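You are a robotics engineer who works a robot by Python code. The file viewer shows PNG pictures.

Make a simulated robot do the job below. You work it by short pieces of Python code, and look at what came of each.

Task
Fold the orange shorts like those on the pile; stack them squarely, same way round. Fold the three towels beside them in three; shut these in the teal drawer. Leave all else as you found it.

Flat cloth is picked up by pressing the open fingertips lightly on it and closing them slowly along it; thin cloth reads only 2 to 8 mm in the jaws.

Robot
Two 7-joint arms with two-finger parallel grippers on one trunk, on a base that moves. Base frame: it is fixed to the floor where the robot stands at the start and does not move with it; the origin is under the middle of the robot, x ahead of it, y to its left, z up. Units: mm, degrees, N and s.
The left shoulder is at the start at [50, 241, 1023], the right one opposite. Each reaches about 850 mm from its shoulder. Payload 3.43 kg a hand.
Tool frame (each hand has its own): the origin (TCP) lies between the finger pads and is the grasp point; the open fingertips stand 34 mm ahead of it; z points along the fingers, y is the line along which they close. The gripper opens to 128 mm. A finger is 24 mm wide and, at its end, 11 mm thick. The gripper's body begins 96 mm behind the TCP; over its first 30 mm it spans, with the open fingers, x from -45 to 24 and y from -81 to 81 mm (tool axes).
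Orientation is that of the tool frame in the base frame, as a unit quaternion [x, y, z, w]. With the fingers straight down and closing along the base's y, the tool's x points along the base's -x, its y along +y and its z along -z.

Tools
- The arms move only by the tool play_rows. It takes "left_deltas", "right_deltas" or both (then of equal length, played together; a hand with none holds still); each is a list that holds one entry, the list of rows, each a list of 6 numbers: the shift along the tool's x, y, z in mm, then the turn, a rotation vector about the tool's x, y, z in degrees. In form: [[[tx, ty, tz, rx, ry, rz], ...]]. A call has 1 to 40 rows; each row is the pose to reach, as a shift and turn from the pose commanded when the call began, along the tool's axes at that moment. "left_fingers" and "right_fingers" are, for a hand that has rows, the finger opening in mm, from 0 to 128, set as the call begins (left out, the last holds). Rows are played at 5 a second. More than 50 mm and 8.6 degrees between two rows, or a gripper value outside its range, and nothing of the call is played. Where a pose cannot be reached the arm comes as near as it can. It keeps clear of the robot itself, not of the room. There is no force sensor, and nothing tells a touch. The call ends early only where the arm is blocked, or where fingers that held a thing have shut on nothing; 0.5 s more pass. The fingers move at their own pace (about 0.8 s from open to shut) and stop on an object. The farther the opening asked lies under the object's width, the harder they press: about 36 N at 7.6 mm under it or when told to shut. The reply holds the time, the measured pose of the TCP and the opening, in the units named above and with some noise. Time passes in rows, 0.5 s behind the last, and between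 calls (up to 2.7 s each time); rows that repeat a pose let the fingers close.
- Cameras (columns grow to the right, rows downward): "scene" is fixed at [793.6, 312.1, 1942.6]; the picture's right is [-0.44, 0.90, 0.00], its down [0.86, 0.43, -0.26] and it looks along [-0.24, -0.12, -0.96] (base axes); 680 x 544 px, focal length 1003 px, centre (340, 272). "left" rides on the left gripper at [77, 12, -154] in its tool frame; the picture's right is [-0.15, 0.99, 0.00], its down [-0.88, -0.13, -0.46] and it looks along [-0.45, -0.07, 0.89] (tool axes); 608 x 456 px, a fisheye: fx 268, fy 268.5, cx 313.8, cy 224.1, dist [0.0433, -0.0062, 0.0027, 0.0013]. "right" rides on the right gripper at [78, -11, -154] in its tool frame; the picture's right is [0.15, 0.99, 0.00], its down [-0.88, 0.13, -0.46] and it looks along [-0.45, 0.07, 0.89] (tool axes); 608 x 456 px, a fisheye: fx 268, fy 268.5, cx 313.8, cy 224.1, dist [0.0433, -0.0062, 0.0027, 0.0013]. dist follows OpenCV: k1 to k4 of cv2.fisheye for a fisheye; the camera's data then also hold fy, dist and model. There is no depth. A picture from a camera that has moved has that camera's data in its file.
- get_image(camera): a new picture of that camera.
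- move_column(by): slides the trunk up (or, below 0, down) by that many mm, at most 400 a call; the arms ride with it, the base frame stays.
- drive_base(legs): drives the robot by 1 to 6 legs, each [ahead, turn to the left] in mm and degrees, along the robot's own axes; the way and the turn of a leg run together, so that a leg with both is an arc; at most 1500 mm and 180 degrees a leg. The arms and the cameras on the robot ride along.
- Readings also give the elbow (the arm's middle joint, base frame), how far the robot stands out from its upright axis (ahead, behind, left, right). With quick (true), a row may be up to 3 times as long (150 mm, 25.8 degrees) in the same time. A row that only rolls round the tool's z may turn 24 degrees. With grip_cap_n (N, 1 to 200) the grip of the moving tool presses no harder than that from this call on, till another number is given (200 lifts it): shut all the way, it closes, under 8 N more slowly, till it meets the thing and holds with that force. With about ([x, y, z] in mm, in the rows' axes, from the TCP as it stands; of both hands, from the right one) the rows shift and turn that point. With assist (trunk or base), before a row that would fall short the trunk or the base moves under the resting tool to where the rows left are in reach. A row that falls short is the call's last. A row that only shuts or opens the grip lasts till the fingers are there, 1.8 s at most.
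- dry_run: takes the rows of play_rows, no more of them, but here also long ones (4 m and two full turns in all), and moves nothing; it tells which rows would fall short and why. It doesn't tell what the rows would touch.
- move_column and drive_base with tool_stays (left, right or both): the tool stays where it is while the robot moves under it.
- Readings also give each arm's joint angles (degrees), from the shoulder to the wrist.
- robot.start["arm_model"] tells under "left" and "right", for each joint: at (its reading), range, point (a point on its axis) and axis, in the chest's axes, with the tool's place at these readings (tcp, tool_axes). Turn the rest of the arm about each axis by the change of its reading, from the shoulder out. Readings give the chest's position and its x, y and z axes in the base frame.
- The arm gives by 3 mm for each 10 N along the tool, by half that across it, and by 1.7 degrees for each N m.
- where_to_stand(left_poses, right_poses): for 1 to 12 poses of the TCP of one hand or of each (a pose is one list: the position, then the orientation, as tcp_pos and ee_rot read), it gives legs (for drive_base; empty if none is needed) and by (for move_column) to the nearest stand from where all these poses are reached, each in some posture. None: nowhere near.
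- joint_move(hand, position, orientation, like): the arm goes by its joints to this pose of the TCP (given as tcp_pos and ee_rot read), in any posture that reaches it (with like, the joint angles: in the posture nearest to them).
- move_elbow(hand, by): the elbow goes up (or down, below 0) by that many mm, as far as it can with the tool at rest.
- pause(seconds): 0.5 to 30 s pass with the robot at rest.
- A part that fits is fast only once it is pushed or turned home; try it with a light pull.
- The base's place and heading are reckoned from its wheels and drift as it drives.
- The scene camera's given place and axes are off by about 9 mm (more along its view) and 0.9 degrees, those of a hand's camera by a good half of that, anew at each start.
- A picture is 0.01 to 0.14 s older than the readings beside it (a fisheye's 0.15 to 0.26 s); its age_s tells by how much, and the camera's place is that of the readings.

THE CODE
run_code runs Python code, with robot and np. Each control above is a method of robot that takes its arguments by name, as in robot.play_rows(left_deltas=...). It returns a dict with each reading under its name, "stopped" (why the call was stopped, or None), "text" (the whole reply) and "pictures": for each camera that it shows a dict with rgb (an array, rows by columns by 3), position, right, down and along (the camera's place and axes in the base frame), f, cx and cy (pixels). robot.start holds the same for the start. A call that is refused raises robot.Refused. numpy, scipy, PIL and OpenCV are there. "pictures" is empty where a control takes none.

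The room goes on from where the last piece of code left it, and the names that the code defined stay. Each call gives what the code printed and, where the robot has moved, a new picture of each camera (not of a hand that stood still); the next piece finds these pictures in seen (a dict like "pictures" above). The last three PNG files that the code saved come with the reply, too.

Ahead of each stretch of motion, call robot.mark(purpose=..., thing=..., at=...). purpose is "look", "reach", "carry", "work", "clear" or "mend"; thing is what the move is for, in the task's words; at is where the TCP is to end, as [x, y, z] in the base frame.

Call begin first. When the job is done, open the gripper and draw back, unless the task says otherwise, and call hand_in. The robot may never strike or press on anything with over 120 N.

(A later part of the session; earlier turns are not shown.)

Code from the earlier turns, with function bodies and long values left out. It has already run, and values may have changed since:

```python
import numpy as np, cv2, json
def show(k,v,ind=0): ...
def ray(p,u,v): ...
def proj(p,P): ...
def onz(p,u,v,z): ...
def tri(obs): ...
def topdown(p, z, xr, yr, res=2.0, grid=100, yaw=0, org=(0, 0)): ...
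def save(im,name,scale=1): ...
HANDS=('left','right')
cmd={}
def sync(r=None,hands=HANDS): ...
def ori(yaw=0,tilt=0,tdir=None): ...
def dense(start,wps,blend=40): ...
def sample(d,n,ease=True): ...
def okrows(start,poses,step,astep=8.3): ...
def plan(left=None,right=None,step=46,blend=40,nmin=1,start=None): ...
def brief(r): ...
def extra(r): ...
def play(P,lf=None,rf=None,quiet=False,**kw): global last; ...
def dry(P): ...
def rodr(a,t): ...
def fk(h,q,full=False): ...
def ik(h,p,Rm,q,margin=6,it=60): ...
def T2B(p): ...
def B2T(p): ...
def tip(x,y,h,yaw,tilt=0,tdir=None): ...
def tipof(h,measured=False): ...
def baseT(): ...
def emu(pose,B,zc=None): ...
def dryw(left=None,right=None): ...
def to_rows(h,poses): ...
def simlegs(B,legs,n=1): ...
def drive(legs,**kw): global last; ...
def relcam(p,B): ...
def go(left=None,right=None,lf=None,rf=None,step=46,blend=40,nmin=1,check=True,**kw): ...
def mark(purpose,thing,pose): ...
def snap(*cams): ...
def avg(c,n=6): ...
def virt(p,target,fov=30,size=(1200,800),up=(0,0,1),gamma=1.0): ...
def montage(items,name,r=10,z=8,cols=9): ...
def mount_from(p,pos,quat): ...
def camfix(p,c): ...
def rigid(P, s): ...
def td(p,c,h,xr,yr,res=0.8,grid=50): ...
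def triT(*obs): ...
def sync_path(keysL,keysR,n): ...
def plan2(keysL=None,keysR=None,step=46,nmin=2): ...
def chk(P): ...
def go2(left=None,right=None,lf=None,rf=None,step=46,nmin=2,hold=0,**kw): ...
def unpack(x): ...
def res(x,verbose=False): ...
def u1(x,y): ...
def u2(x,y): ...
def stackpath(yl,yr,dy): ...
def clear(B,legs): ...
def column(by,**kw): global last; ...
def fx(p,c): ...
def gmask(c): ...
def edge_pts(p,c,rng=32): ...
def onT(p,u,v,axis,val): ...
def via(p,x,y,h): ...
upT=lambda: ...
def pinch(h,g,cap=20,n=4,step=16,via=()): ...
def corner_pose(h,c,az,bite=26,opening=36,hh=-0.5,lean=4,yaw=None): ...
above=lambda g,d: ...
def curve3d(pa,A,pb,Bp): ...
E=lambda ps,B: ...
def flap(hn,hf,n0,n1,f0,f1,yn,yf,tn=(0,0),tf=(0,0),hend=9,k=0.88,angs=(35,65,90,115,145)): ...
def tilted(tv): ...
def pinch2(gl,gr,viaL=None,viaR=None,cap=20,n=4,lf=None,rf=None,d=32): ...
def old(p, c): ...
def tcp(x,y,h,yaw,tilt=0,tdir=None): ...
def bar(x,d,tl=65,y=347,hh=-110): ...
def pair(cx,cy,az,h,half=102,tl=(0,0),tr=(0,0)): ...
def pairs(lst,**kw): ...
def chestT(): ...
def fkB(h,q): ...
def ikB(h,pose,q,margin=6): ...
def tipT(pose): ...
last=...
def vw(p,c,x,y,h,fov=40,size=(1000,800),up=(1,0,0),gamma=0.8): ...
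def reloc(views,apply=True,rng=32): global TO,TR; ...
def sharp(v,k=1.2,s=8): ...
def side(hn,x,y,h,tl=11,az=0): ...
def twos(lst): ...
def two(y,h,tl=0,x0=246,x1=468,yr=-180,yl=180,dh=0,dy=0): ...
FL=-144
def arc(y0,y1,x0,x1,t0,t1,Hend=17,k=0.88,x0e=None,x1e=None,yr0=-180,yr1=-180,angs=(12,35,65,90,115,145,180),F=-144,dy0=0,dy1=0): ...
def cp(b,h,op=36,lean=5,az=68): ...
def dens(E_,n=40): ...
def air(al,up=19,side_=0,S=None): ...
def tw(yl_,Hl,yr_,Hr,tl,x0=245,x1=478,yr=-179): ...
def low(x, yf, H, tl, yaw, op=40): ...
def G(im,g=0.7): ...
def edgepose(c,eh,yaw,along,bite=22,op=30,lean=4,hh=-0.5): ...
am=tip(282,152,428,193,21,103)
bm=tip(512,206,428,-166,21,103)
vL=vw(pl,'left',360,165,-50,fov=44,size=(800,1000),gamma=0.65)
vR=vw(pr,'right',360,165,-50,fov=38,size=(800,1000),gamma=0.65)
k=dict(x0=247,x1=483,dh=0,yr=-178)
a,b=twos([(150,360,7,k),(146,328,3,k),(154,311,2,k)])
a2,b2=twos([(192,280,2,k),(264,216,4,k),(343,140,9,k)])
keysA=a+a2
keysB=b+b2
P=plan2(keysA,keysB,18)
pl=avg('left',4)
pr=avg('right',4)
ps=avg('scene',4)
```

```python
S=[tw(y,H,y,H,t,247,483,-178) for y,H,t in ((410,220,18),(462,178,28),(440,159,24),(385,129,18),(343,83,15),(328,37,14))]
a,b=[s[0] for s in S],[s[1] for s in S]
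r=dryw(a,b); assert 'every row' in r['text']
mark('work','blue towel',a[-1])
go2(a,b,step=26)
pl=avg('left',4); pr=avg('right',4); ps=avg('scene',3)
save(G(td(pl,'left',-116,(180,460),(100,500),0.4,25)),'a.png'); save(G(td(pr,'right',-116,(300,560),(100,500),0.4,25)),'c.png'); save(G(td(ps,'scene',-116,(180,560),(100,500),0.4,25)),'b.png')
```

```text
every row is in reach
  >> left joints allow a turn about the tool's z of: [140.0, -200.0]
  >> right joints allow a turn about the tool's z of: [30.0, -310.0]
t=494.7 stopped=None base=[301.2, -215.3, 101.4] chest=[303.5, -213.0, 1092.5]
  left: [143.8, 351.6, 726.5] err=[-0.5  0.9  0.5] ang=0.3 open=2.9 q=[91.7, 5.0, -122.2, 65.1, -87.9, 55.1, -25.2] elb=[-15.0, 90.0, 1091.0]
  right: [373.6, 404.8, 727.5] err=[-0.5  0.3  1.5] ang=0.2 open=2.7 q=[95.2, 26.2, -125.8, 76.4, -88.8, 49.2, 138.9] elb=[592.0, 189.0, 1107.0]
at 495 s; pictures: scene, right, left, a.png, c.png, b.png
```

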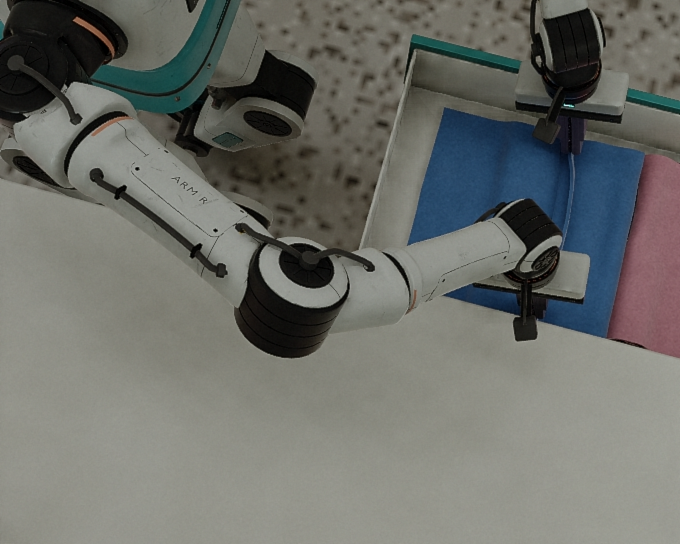

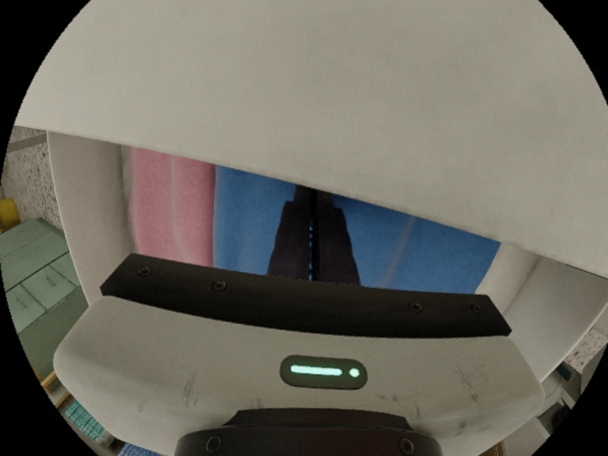

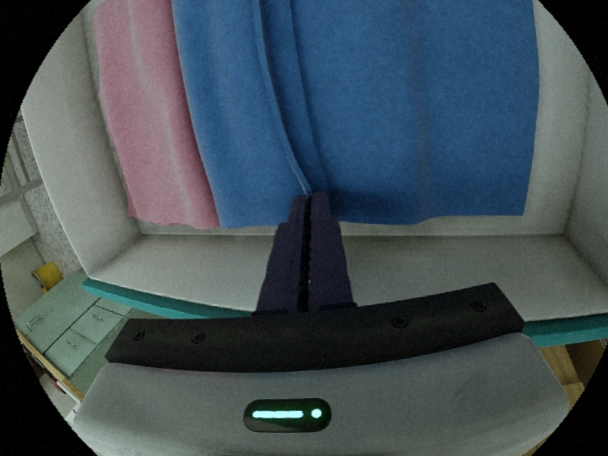

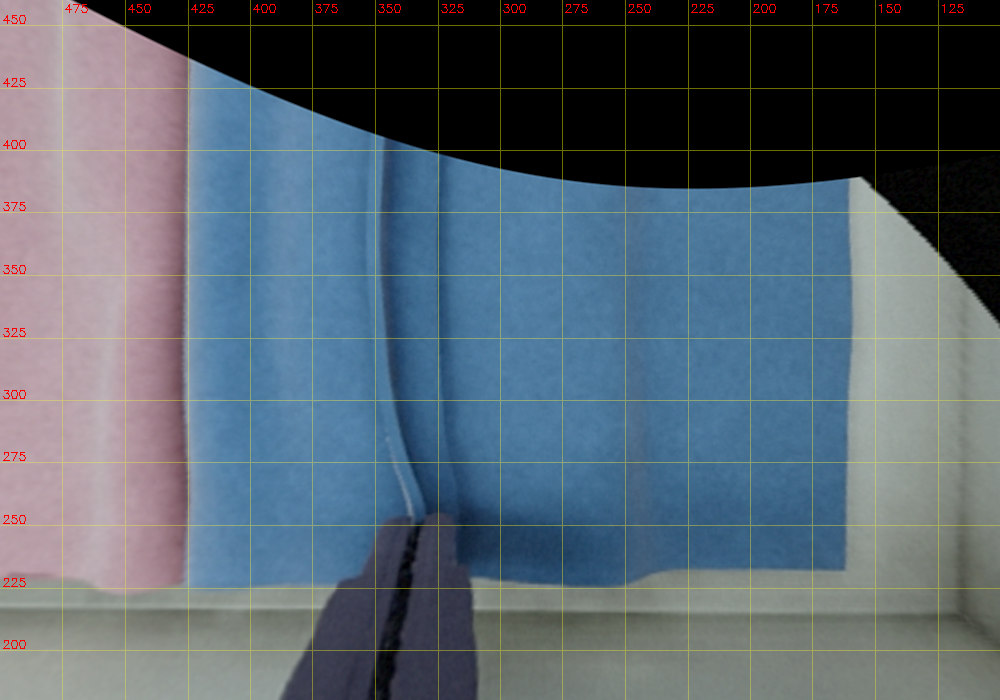

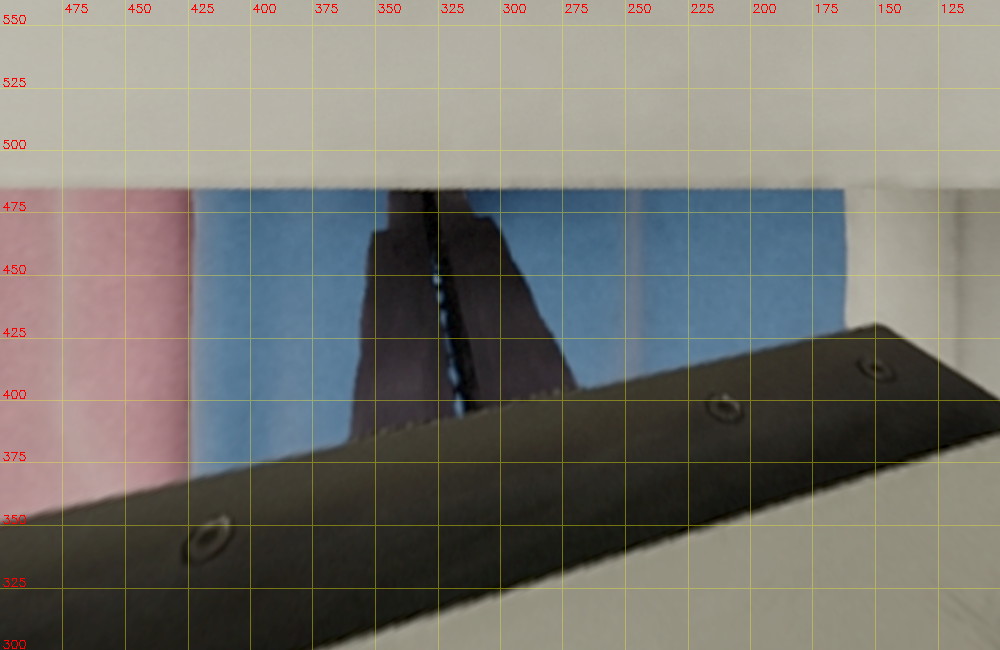

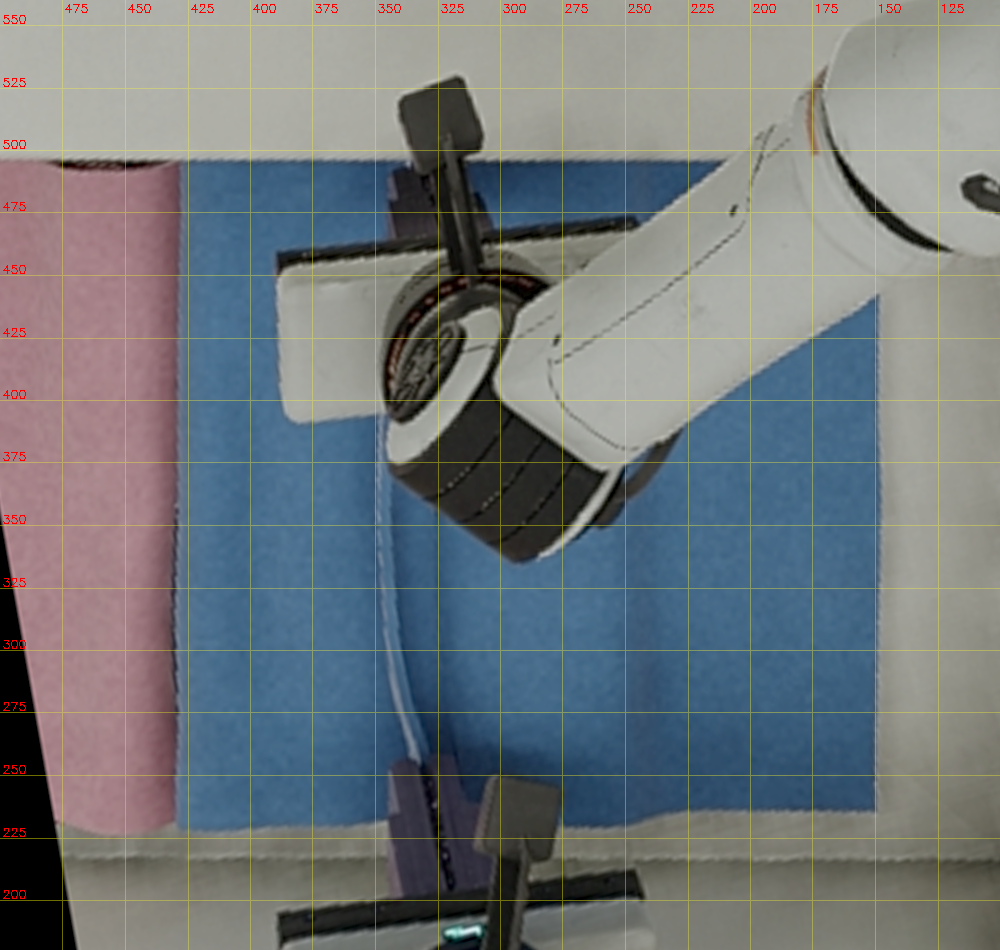

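```python
gl=tip(242,156.5,-143.5,180,3.5,90); gr=tip(476,155.5,-143.5,-177,3.5,90)
S=[tw(y,H,y,H,t,247,483,-178) for y,H,t in ((322,40,14),(316,45,14),(314,47,14),(300,78,12))]
r=dryw([S[-1][0],above(gl,30),gl],[S[-1][1],above(gr,30),gr]); assert 'every row' in r['text']
mark('clear','blue towel',S[-1][0])
play({'left':[s[0] for s in S],'right':[s[1] for s in S]},lf=34,rf=34,quiet=True)
mark('reach','blue towel',gl)
go2([tip(244,240,-62,180,8,90),tip(243,190,-72,180,5,90)],[tip(470,240,-62,-178,8,90),tip(464,190,-72,-177,5,90)],step=40,quiet=True)
pl=avg('left',5); pr=avg('right',5); ps=avg('scene',4)
save(G(td(pl,'left',-120,(180,480),(100,480),0.4,25)),'a.png'); save(G(td(ps,'scene',-120,(180,520),(100,480),0.4,25)),'b.png')
save(sharp(vw(pr,'right',490,330,-125,50,(1200,600),up=(1,0,0),gamma=0.6)['rgb']),'c.png')
```

```text
every row is in reach
  >> left joints allow a turn about the tool's z of: [150.0, -200.0]
  >> right joints allow a turn about the tool's z of: [30.0, -310.0]
  >> left joints allow a turn about the tool's z of: [160.0, -190.0]
  >> right joints allow a turn about the tool's z of: [20.0, -320.0]
at 497 s; pictures: scene, right, left, a.png, b.png, c.png
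```

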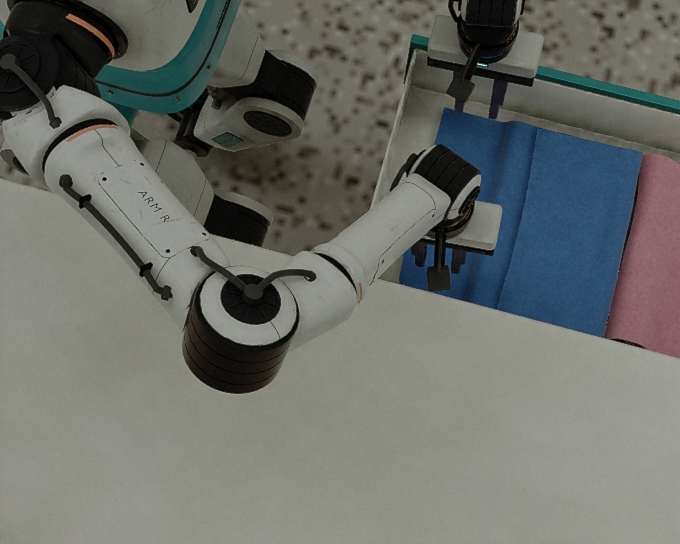

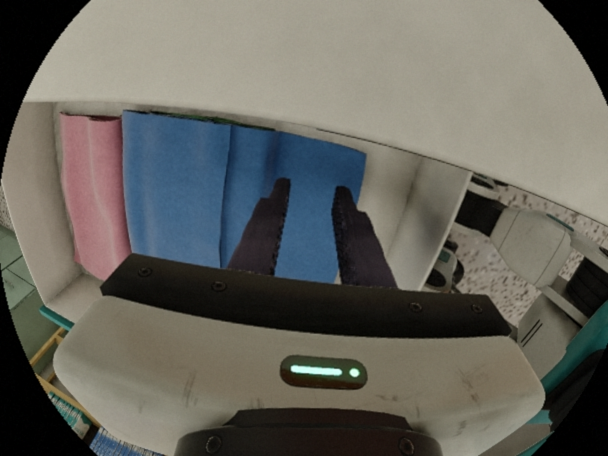

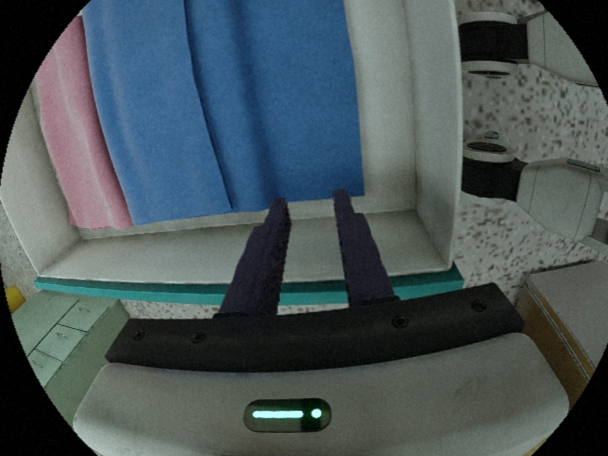

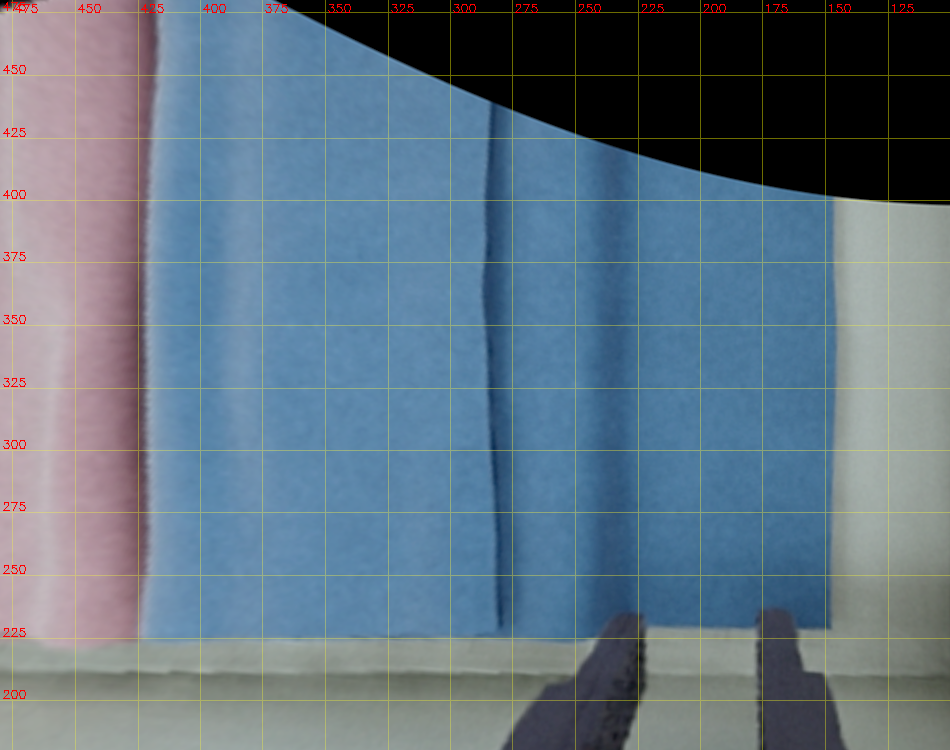

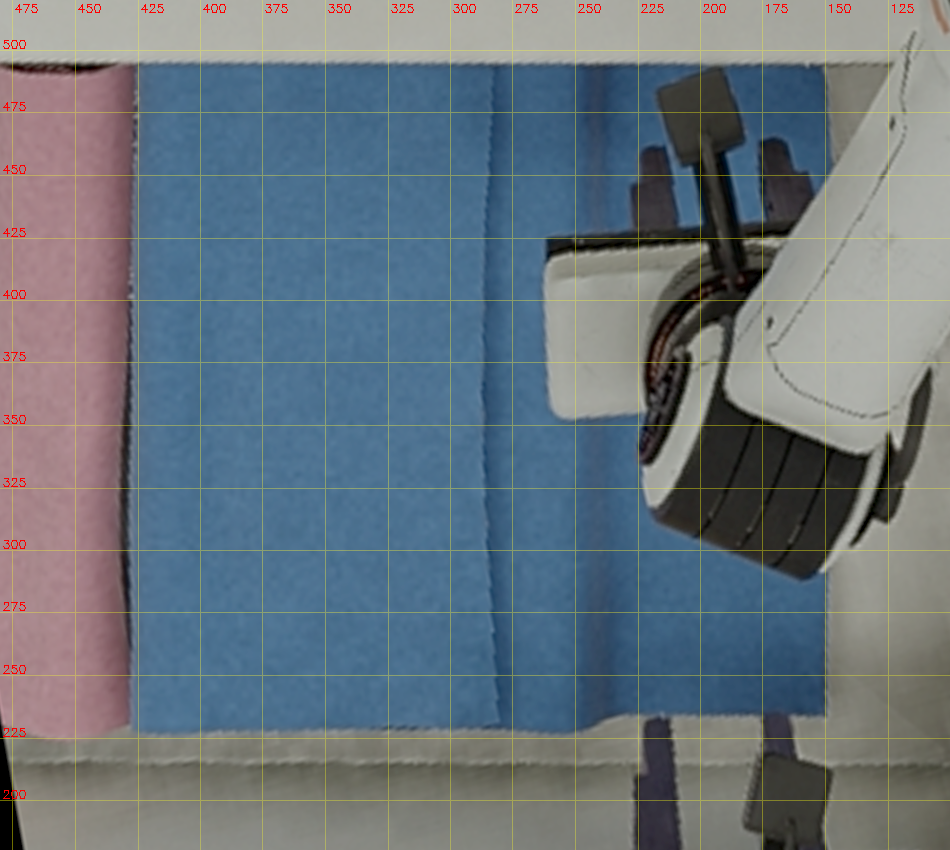

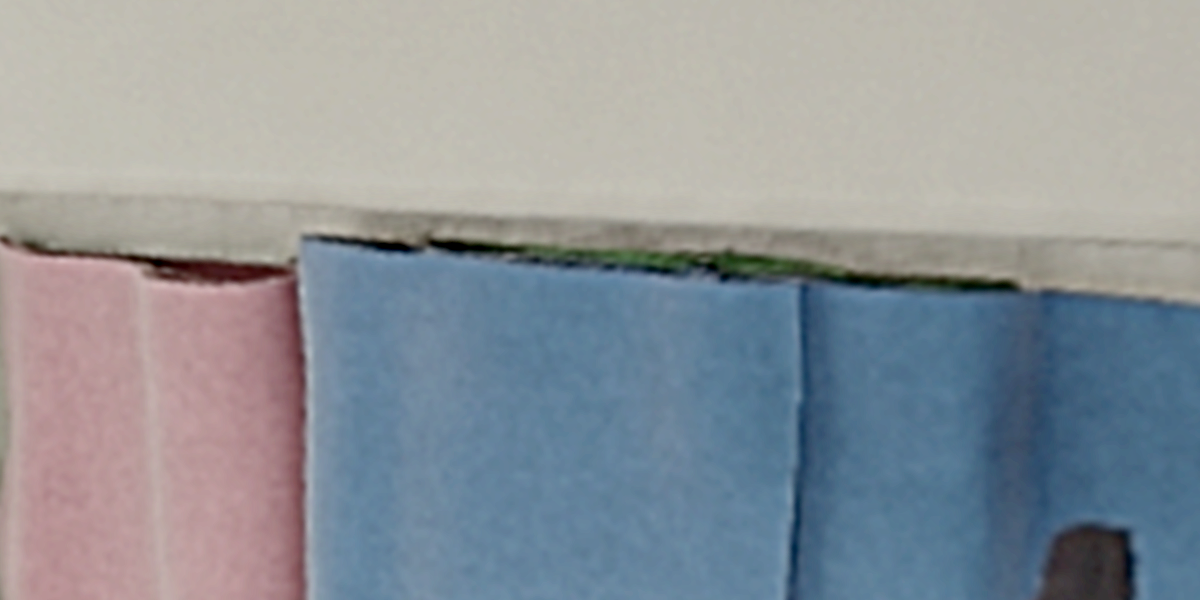

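```python
gl=tip(242,155.5,-143.5,180,3.5,90); gr=tip(476,155.5,-143.5,-177,3.5,90)
go2([above(gl,30),above(gl,12),gl],[above(gr,30),above(gr,12),gr],step=20,lf=30,rf=30,quiet=True)
print('press err',[np.array(last[h+'_tcp_pos'])-cmd[h][0] for h in HANDS],last['left_opening'],last['right_opening'])
pl=avg('left',2); pr=avg('right',2)
a=vw(pl,'left',245,155,-140,fov=40,size=(900,700),gamma=0.65)['rgb']
c=vw(pr,'right',460,155,-140,fov=40,size=(900,700),gamma=0.65)['rgb']
save(sharp(a),'a.png'); save(sharp(c),'c.png')
```

```text
>> left joints allow a turn about the tool's z of: [170.0, -170.0]
  >> right joints allow a turn about the tool's z of: [20.0, -330.0]
press err [array([0.3, 0.4, 2.1]), array([-0.4,  0.3,  2.2])] 29.9 29.6
at 499 s; pictures: scene, right, left, a.png, c.png
```

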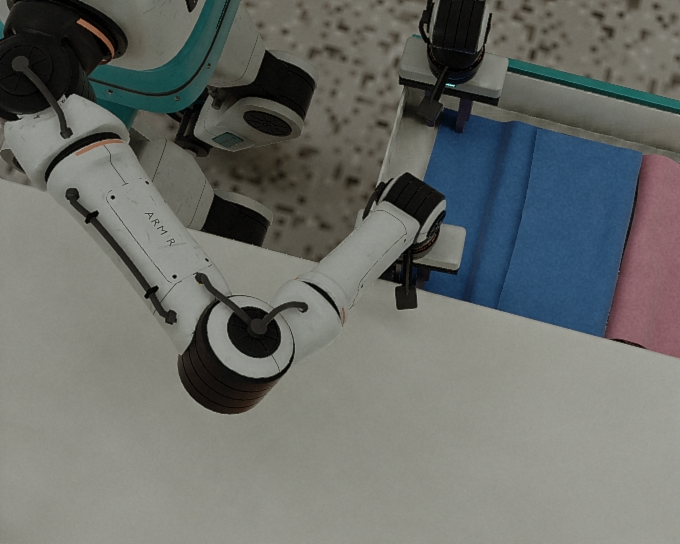

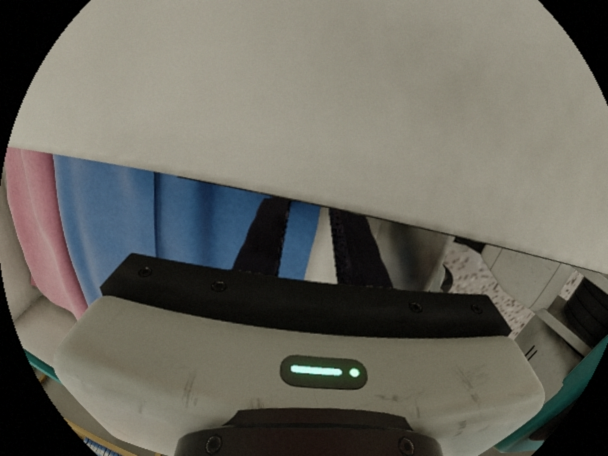

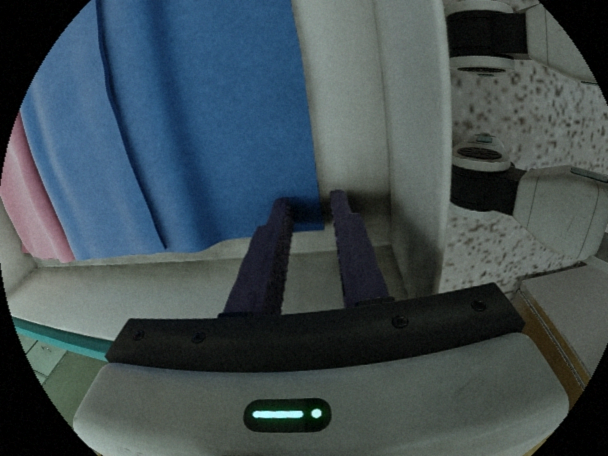

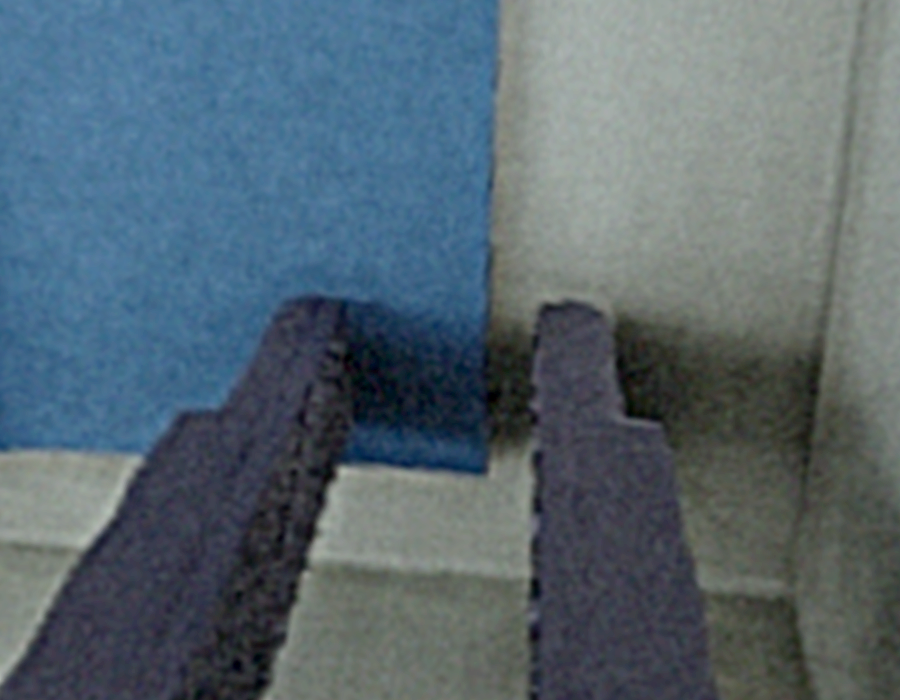

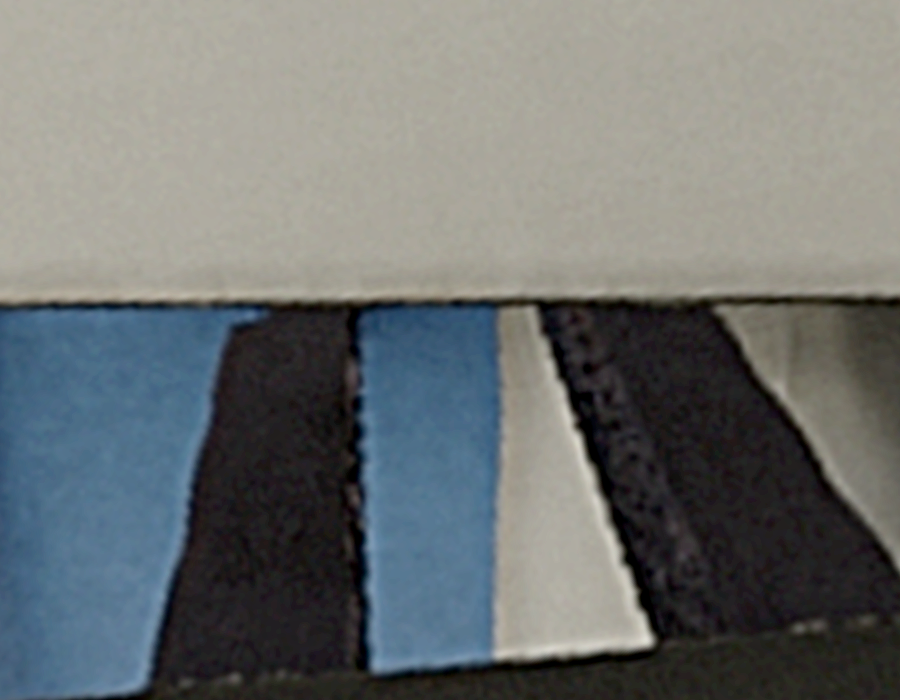

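```python
play({'left':[gl]*4,'right':[gr]*4},lf=0,rf=0,grip_cap_n=30,quiet=True)
print(last['left_opening'],last['right_opening'])
mark('work','blue towel',tip(244,380,-96,180))
A=[above(gl,13),tip(242.5,158,FL+42,180,2,90)]; B=[above(gr,13),tip(477,158,FL+42,-177,2,90)]
go2(A,B,step=22,grip_cap_n=60)
pl=avg('left',4); pr=avg('right',3); ps=avg('scene',4)
save(G(td(pl,'left',-120,(180,480),(100,480),0.4,25)),'a.png'); save(G(td(ps,'scene',-120,(180,520),(100,480),0.4,25)),'b.png')
save(sharp(vw(pr,'right',470,165,-105,50,(900,700),up=(1,0,0),gamma=0.6)['rgb']),'c.png')
```

```text
>> left joints allow a turn about the tool's z of: [170.0, -170.0]
  >> right joints allow a turn about the tool's z of: [20.0, -330.0]
5.9 4.9
  >> left joints allow a turn about the tool's z of: [160.0, -180.0]
  >> right joints allow a turn about the tool's z of: [20.0, -320.0]
t=502.0 stopped=None base=[301.2, -215.4, 101.4] chest=[303.5, -212.9, 1092.5]
  left: [177.0, 191.2, 731.9] err=[-0.1  0.2 -0.1] ang=0.2 open=2.5 q=[99.0, 12.0, -124.2, 97.7, -87.1, 56.8, -5.6] elb=[-51.0, 76.0, 1129.0]
  right: [405.5, 244.7, 733.2] err=[0.1 0.3 1.2] ang=0.4 open=2.9 q=[94.9, 41.0, -119.7, 107.6, -96.5, 62.6, 152.7] elb=[667.0, 163.0, 1104.0]
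at 502 s; pictures: scene, right, left, a.png, b.png, c.png
```

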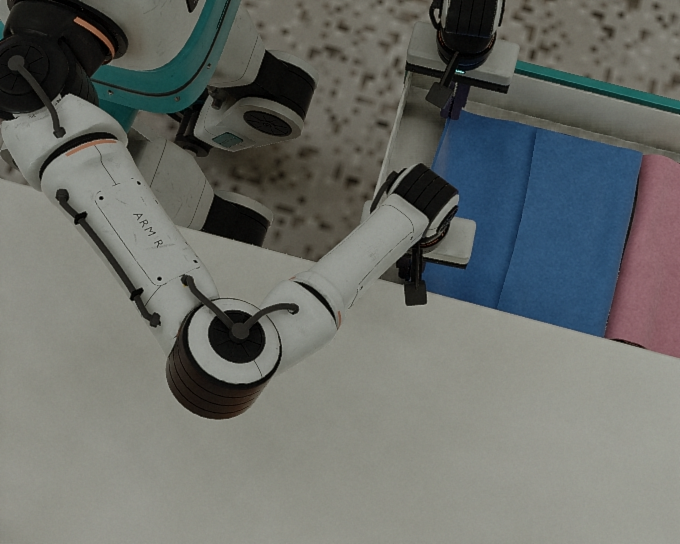

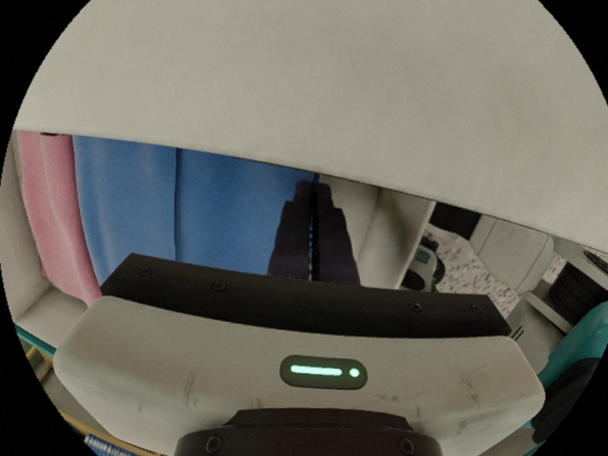

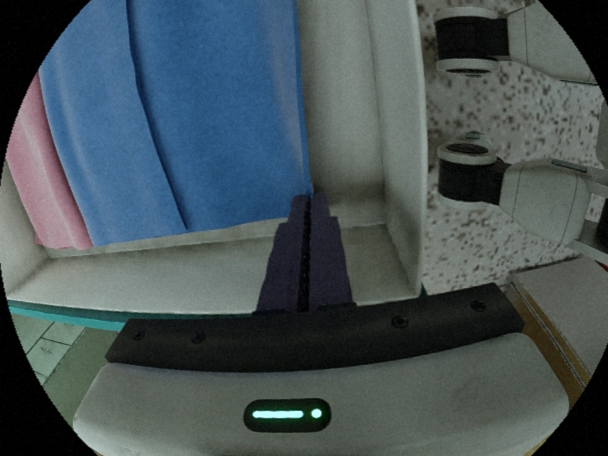

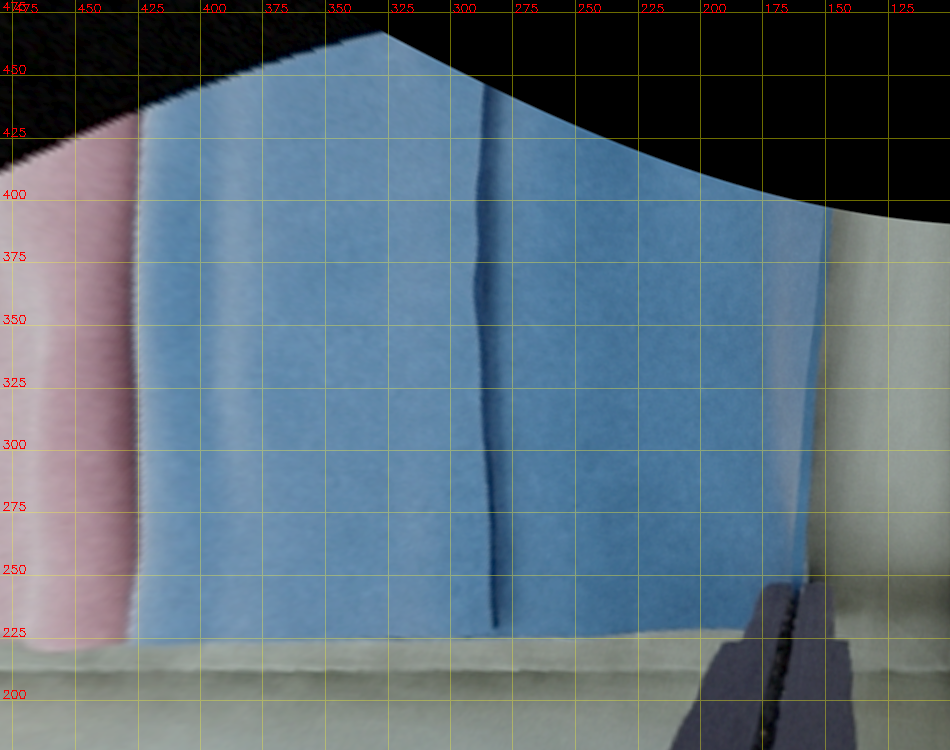

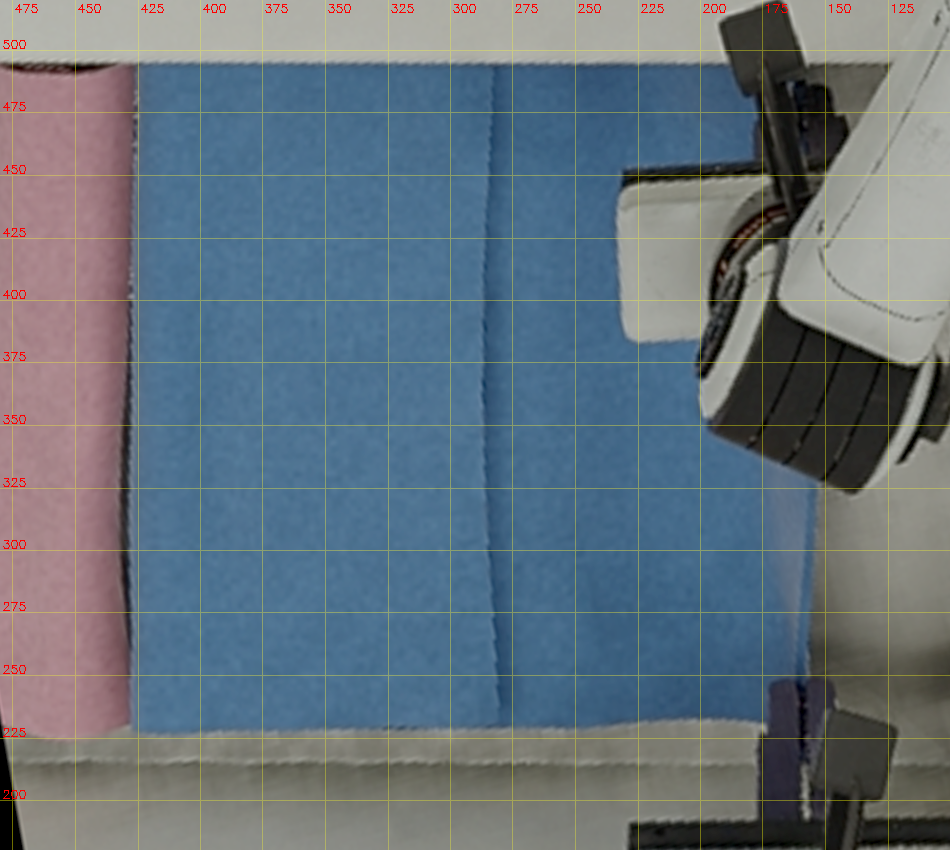

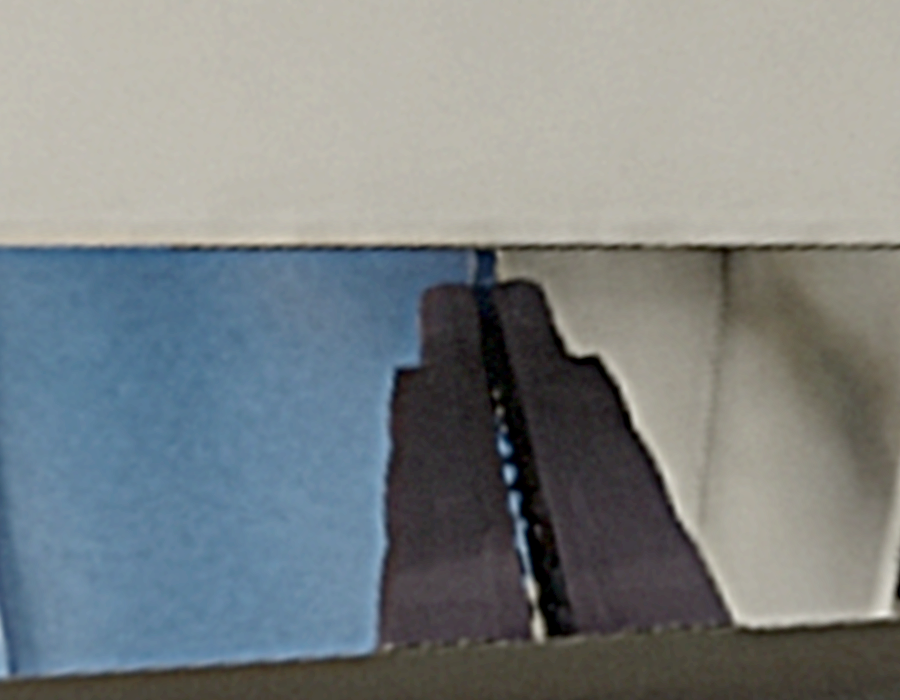

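```python
keys=[(169,68,2),(206,114,3),(277,140,5),(347,113,9),(377,68,11),(383,44,12)]
S=[tw(y,H,y+2*i/5,H,t,242.5+0.4*i,477+0.6*i,-177-0.2*i) for i,(y,H,t) in enumerate(keys)]
a,b=[s[0] for s in S],[s[1] for s in S]
r=dryw(a,b); assert 'every row' in r['text']
mark('work','blue towel',a[-1])
go2(a,b,step=25)
pl=avg('left',4); pr=avg('right',4); ps=avg('scene',3)
save(G(td(pl,'left',-110,(180,460),(200,500),0.35,25)),'a.png'); save(G(td(pr,'right',-110,(300,560),(200,500),0.35,25)),'c.png'); save(G(td(ps,'scene',-110,(180,520),(200,500),0.35,25)),'b.png')
```

```text
every row is in reach
  >> left joints allow a turn about the tool's z of: [120.0, -220.0]
  >> right joints allow a turn about the tool's z of: [50.0, -290.0]
t=505.7 stopped=None base=[301.2, -215.4, 101.4] chest=[303.6, -213.0, 1092.2]
  left: [128.6, 404.7, 733.6] err=[-0.5 -0.1  0.3] ang=0.2 open=2.5 q=[86.0, -2.6, -117.8, 38.7, -79.0, 60.8, -46.0] elb=[27.0, 95.0, 1061.0]
  right: [358.1, 460.5, 733.8] err=[0.2 0.1 0.5] ang=0.3 open=2.9 q=[85.7, 18.6, -110.7, 51.5, -86.2, 60.2, 121.2] elb=[549.0, 192.9, 1062.0]
at 506 s; pictures: scene, right, left, a.png, c.png, b.png
```

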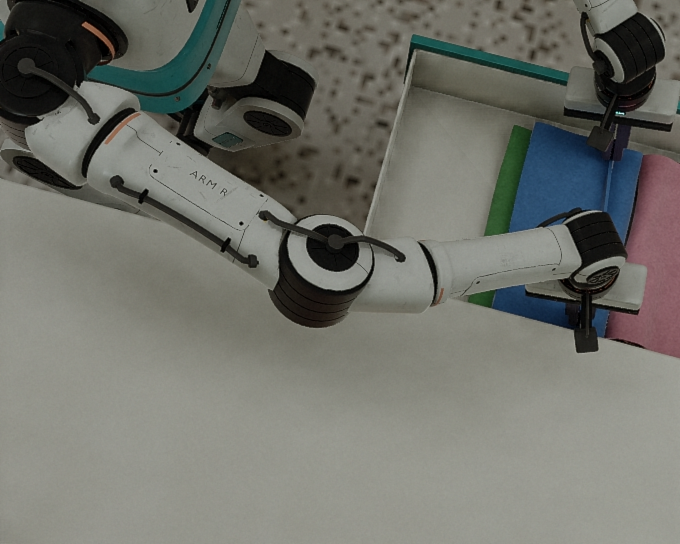

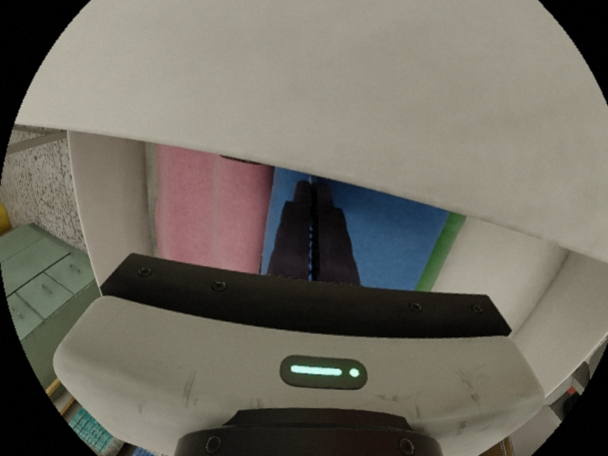

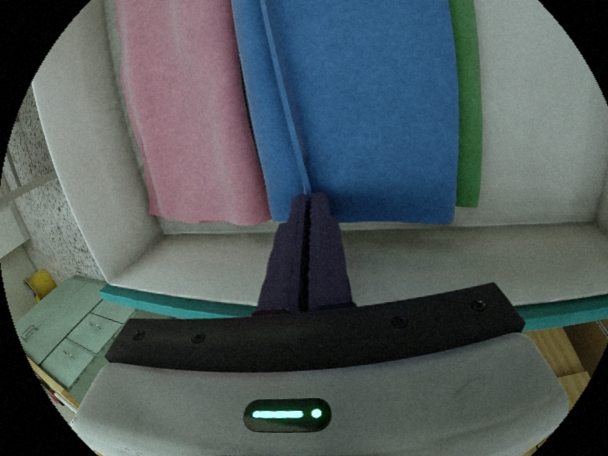

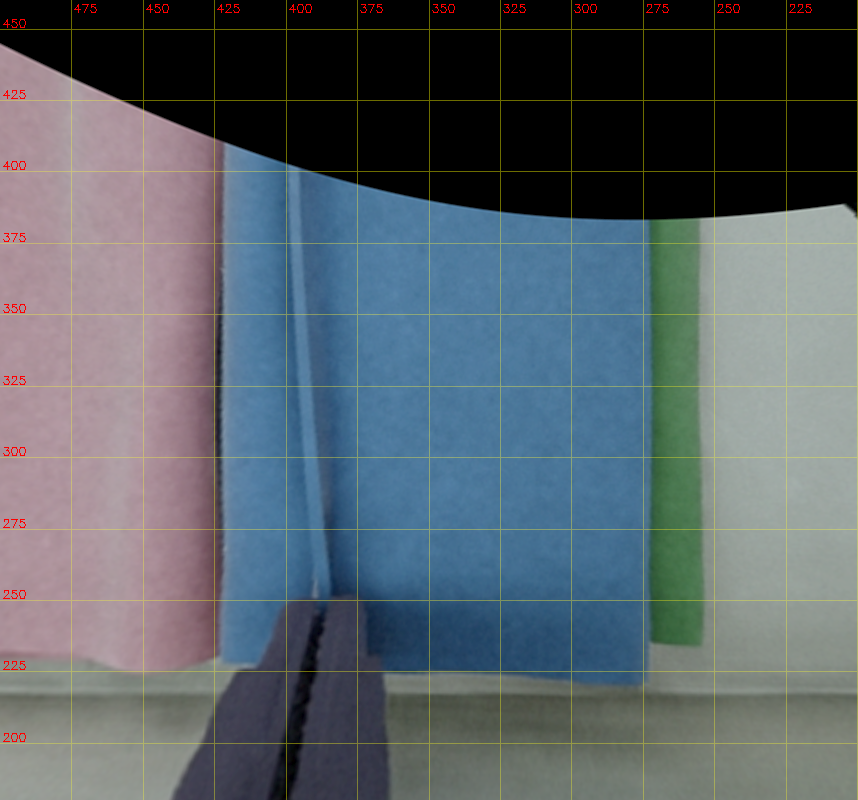

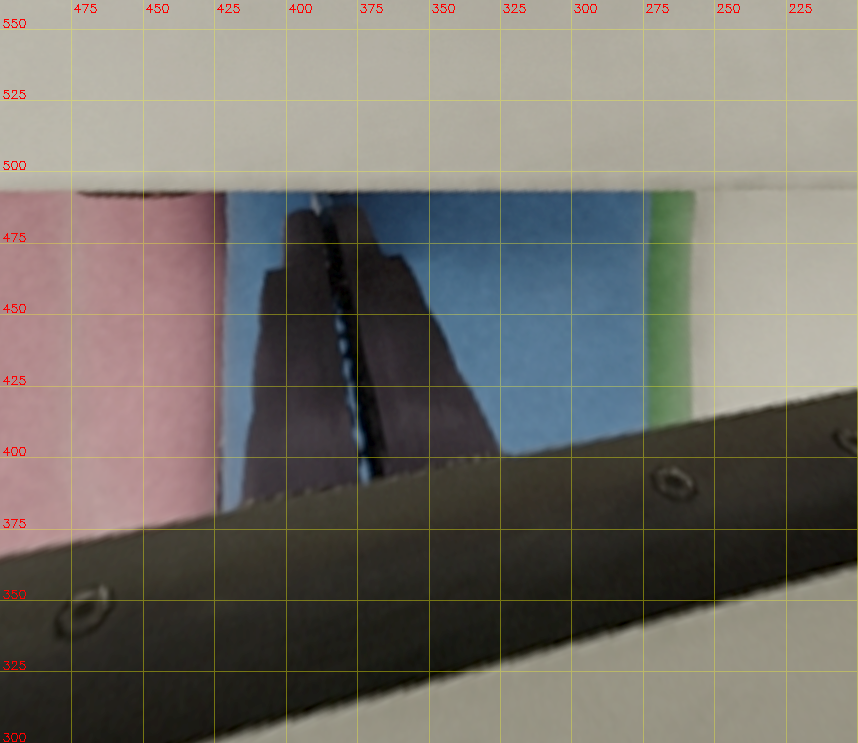

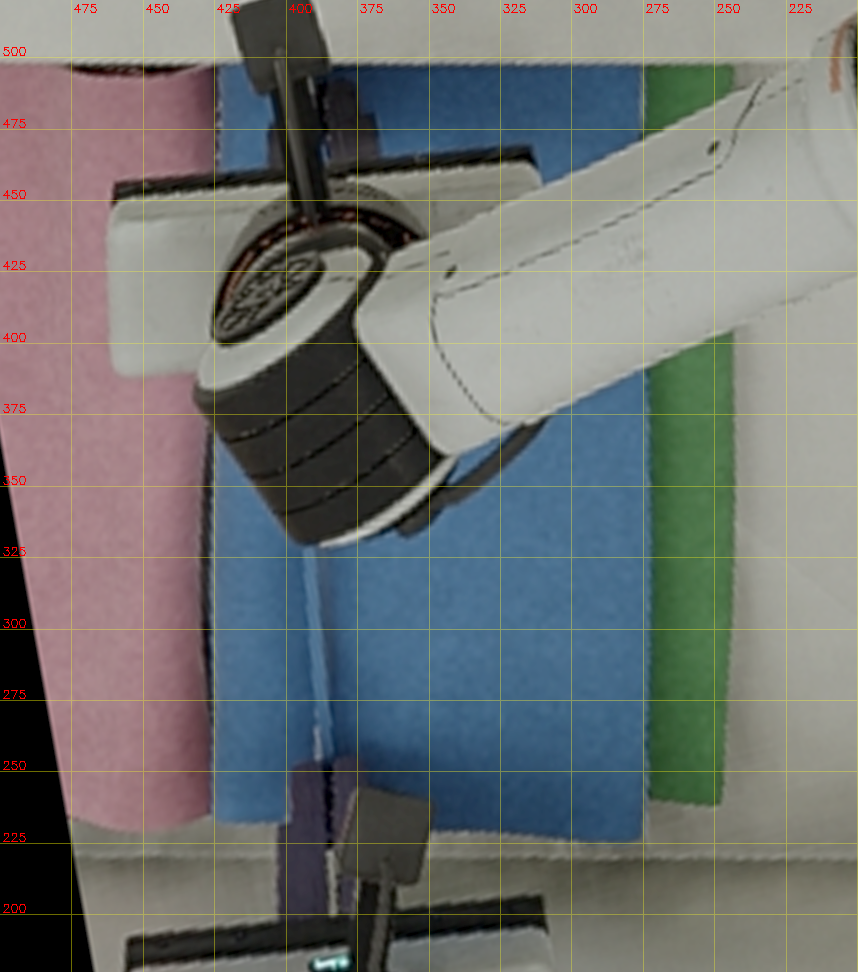

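```python
S=[tw(y,H,y+2,H,t,244.5,480,-178) for y,H,t in ((384,46,12),(387,52,12),(389,64,13),(380,90,12))]
mark('clear','blue towel',tip(225,320,20,180,10,70))
a=[cmd['left']]+[s[0] for s in S]+[tip(242,358,-22,180,12,85),tip(232,335,5,180,14,75)]
b=[cmd['right']]+[s[1] for s in S]+[tip(476,358,-20,-178,11,90),tip(472,330,12,-178,9,90)]
assert chk({'left':a,'right':b})
play({'left':a,'right':b},lf=46,rf=46)
pl=avg('left',5); pr=avg('right',5); ps=avg('scene',4)
save(G(td(pl,'left',-115,(170,520),(80,620),0.5,50)),'a.png'); save(G(td(pr,'right',-115,(250,560),(80,620),0.5,50)),'c.png'); save(G(td(ps,'scene',-115,(170,520),(80,620),0.5,50)),'b.png')
```

```text
>> left joints allow a turn about the tool's z of: [140.0, -210.0]
  >> right joints allow a turn about the tool's z of: [40.0, -300.0]
t=508.3 stopped=None base=[301.3, -215.3, 101.4] chest=[303.5, -212.8, 1092.4]
  left: [125.7, 353.6, 838.2] err=[-0.3 -0.3  0.2] ang=0.4 open=46.1 q=[103.8, 13.1, -117.7, 73.6, -79.6, 60.5, -30.6] elb=[-55.0, 70.0, 1156.0]
  right: [362.5, 406.9, 846.6] err=[0.2 0.2 1. ] ang=0.2 open=45.9 q=[101.1, 27.8, -111.2, 74.1, -82.4, 70.7, 131.2] elb=[599.0, 184.0, 1140.0]
at 508 s; pictures: scene, right, left, a.png, c.png, b.png
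```

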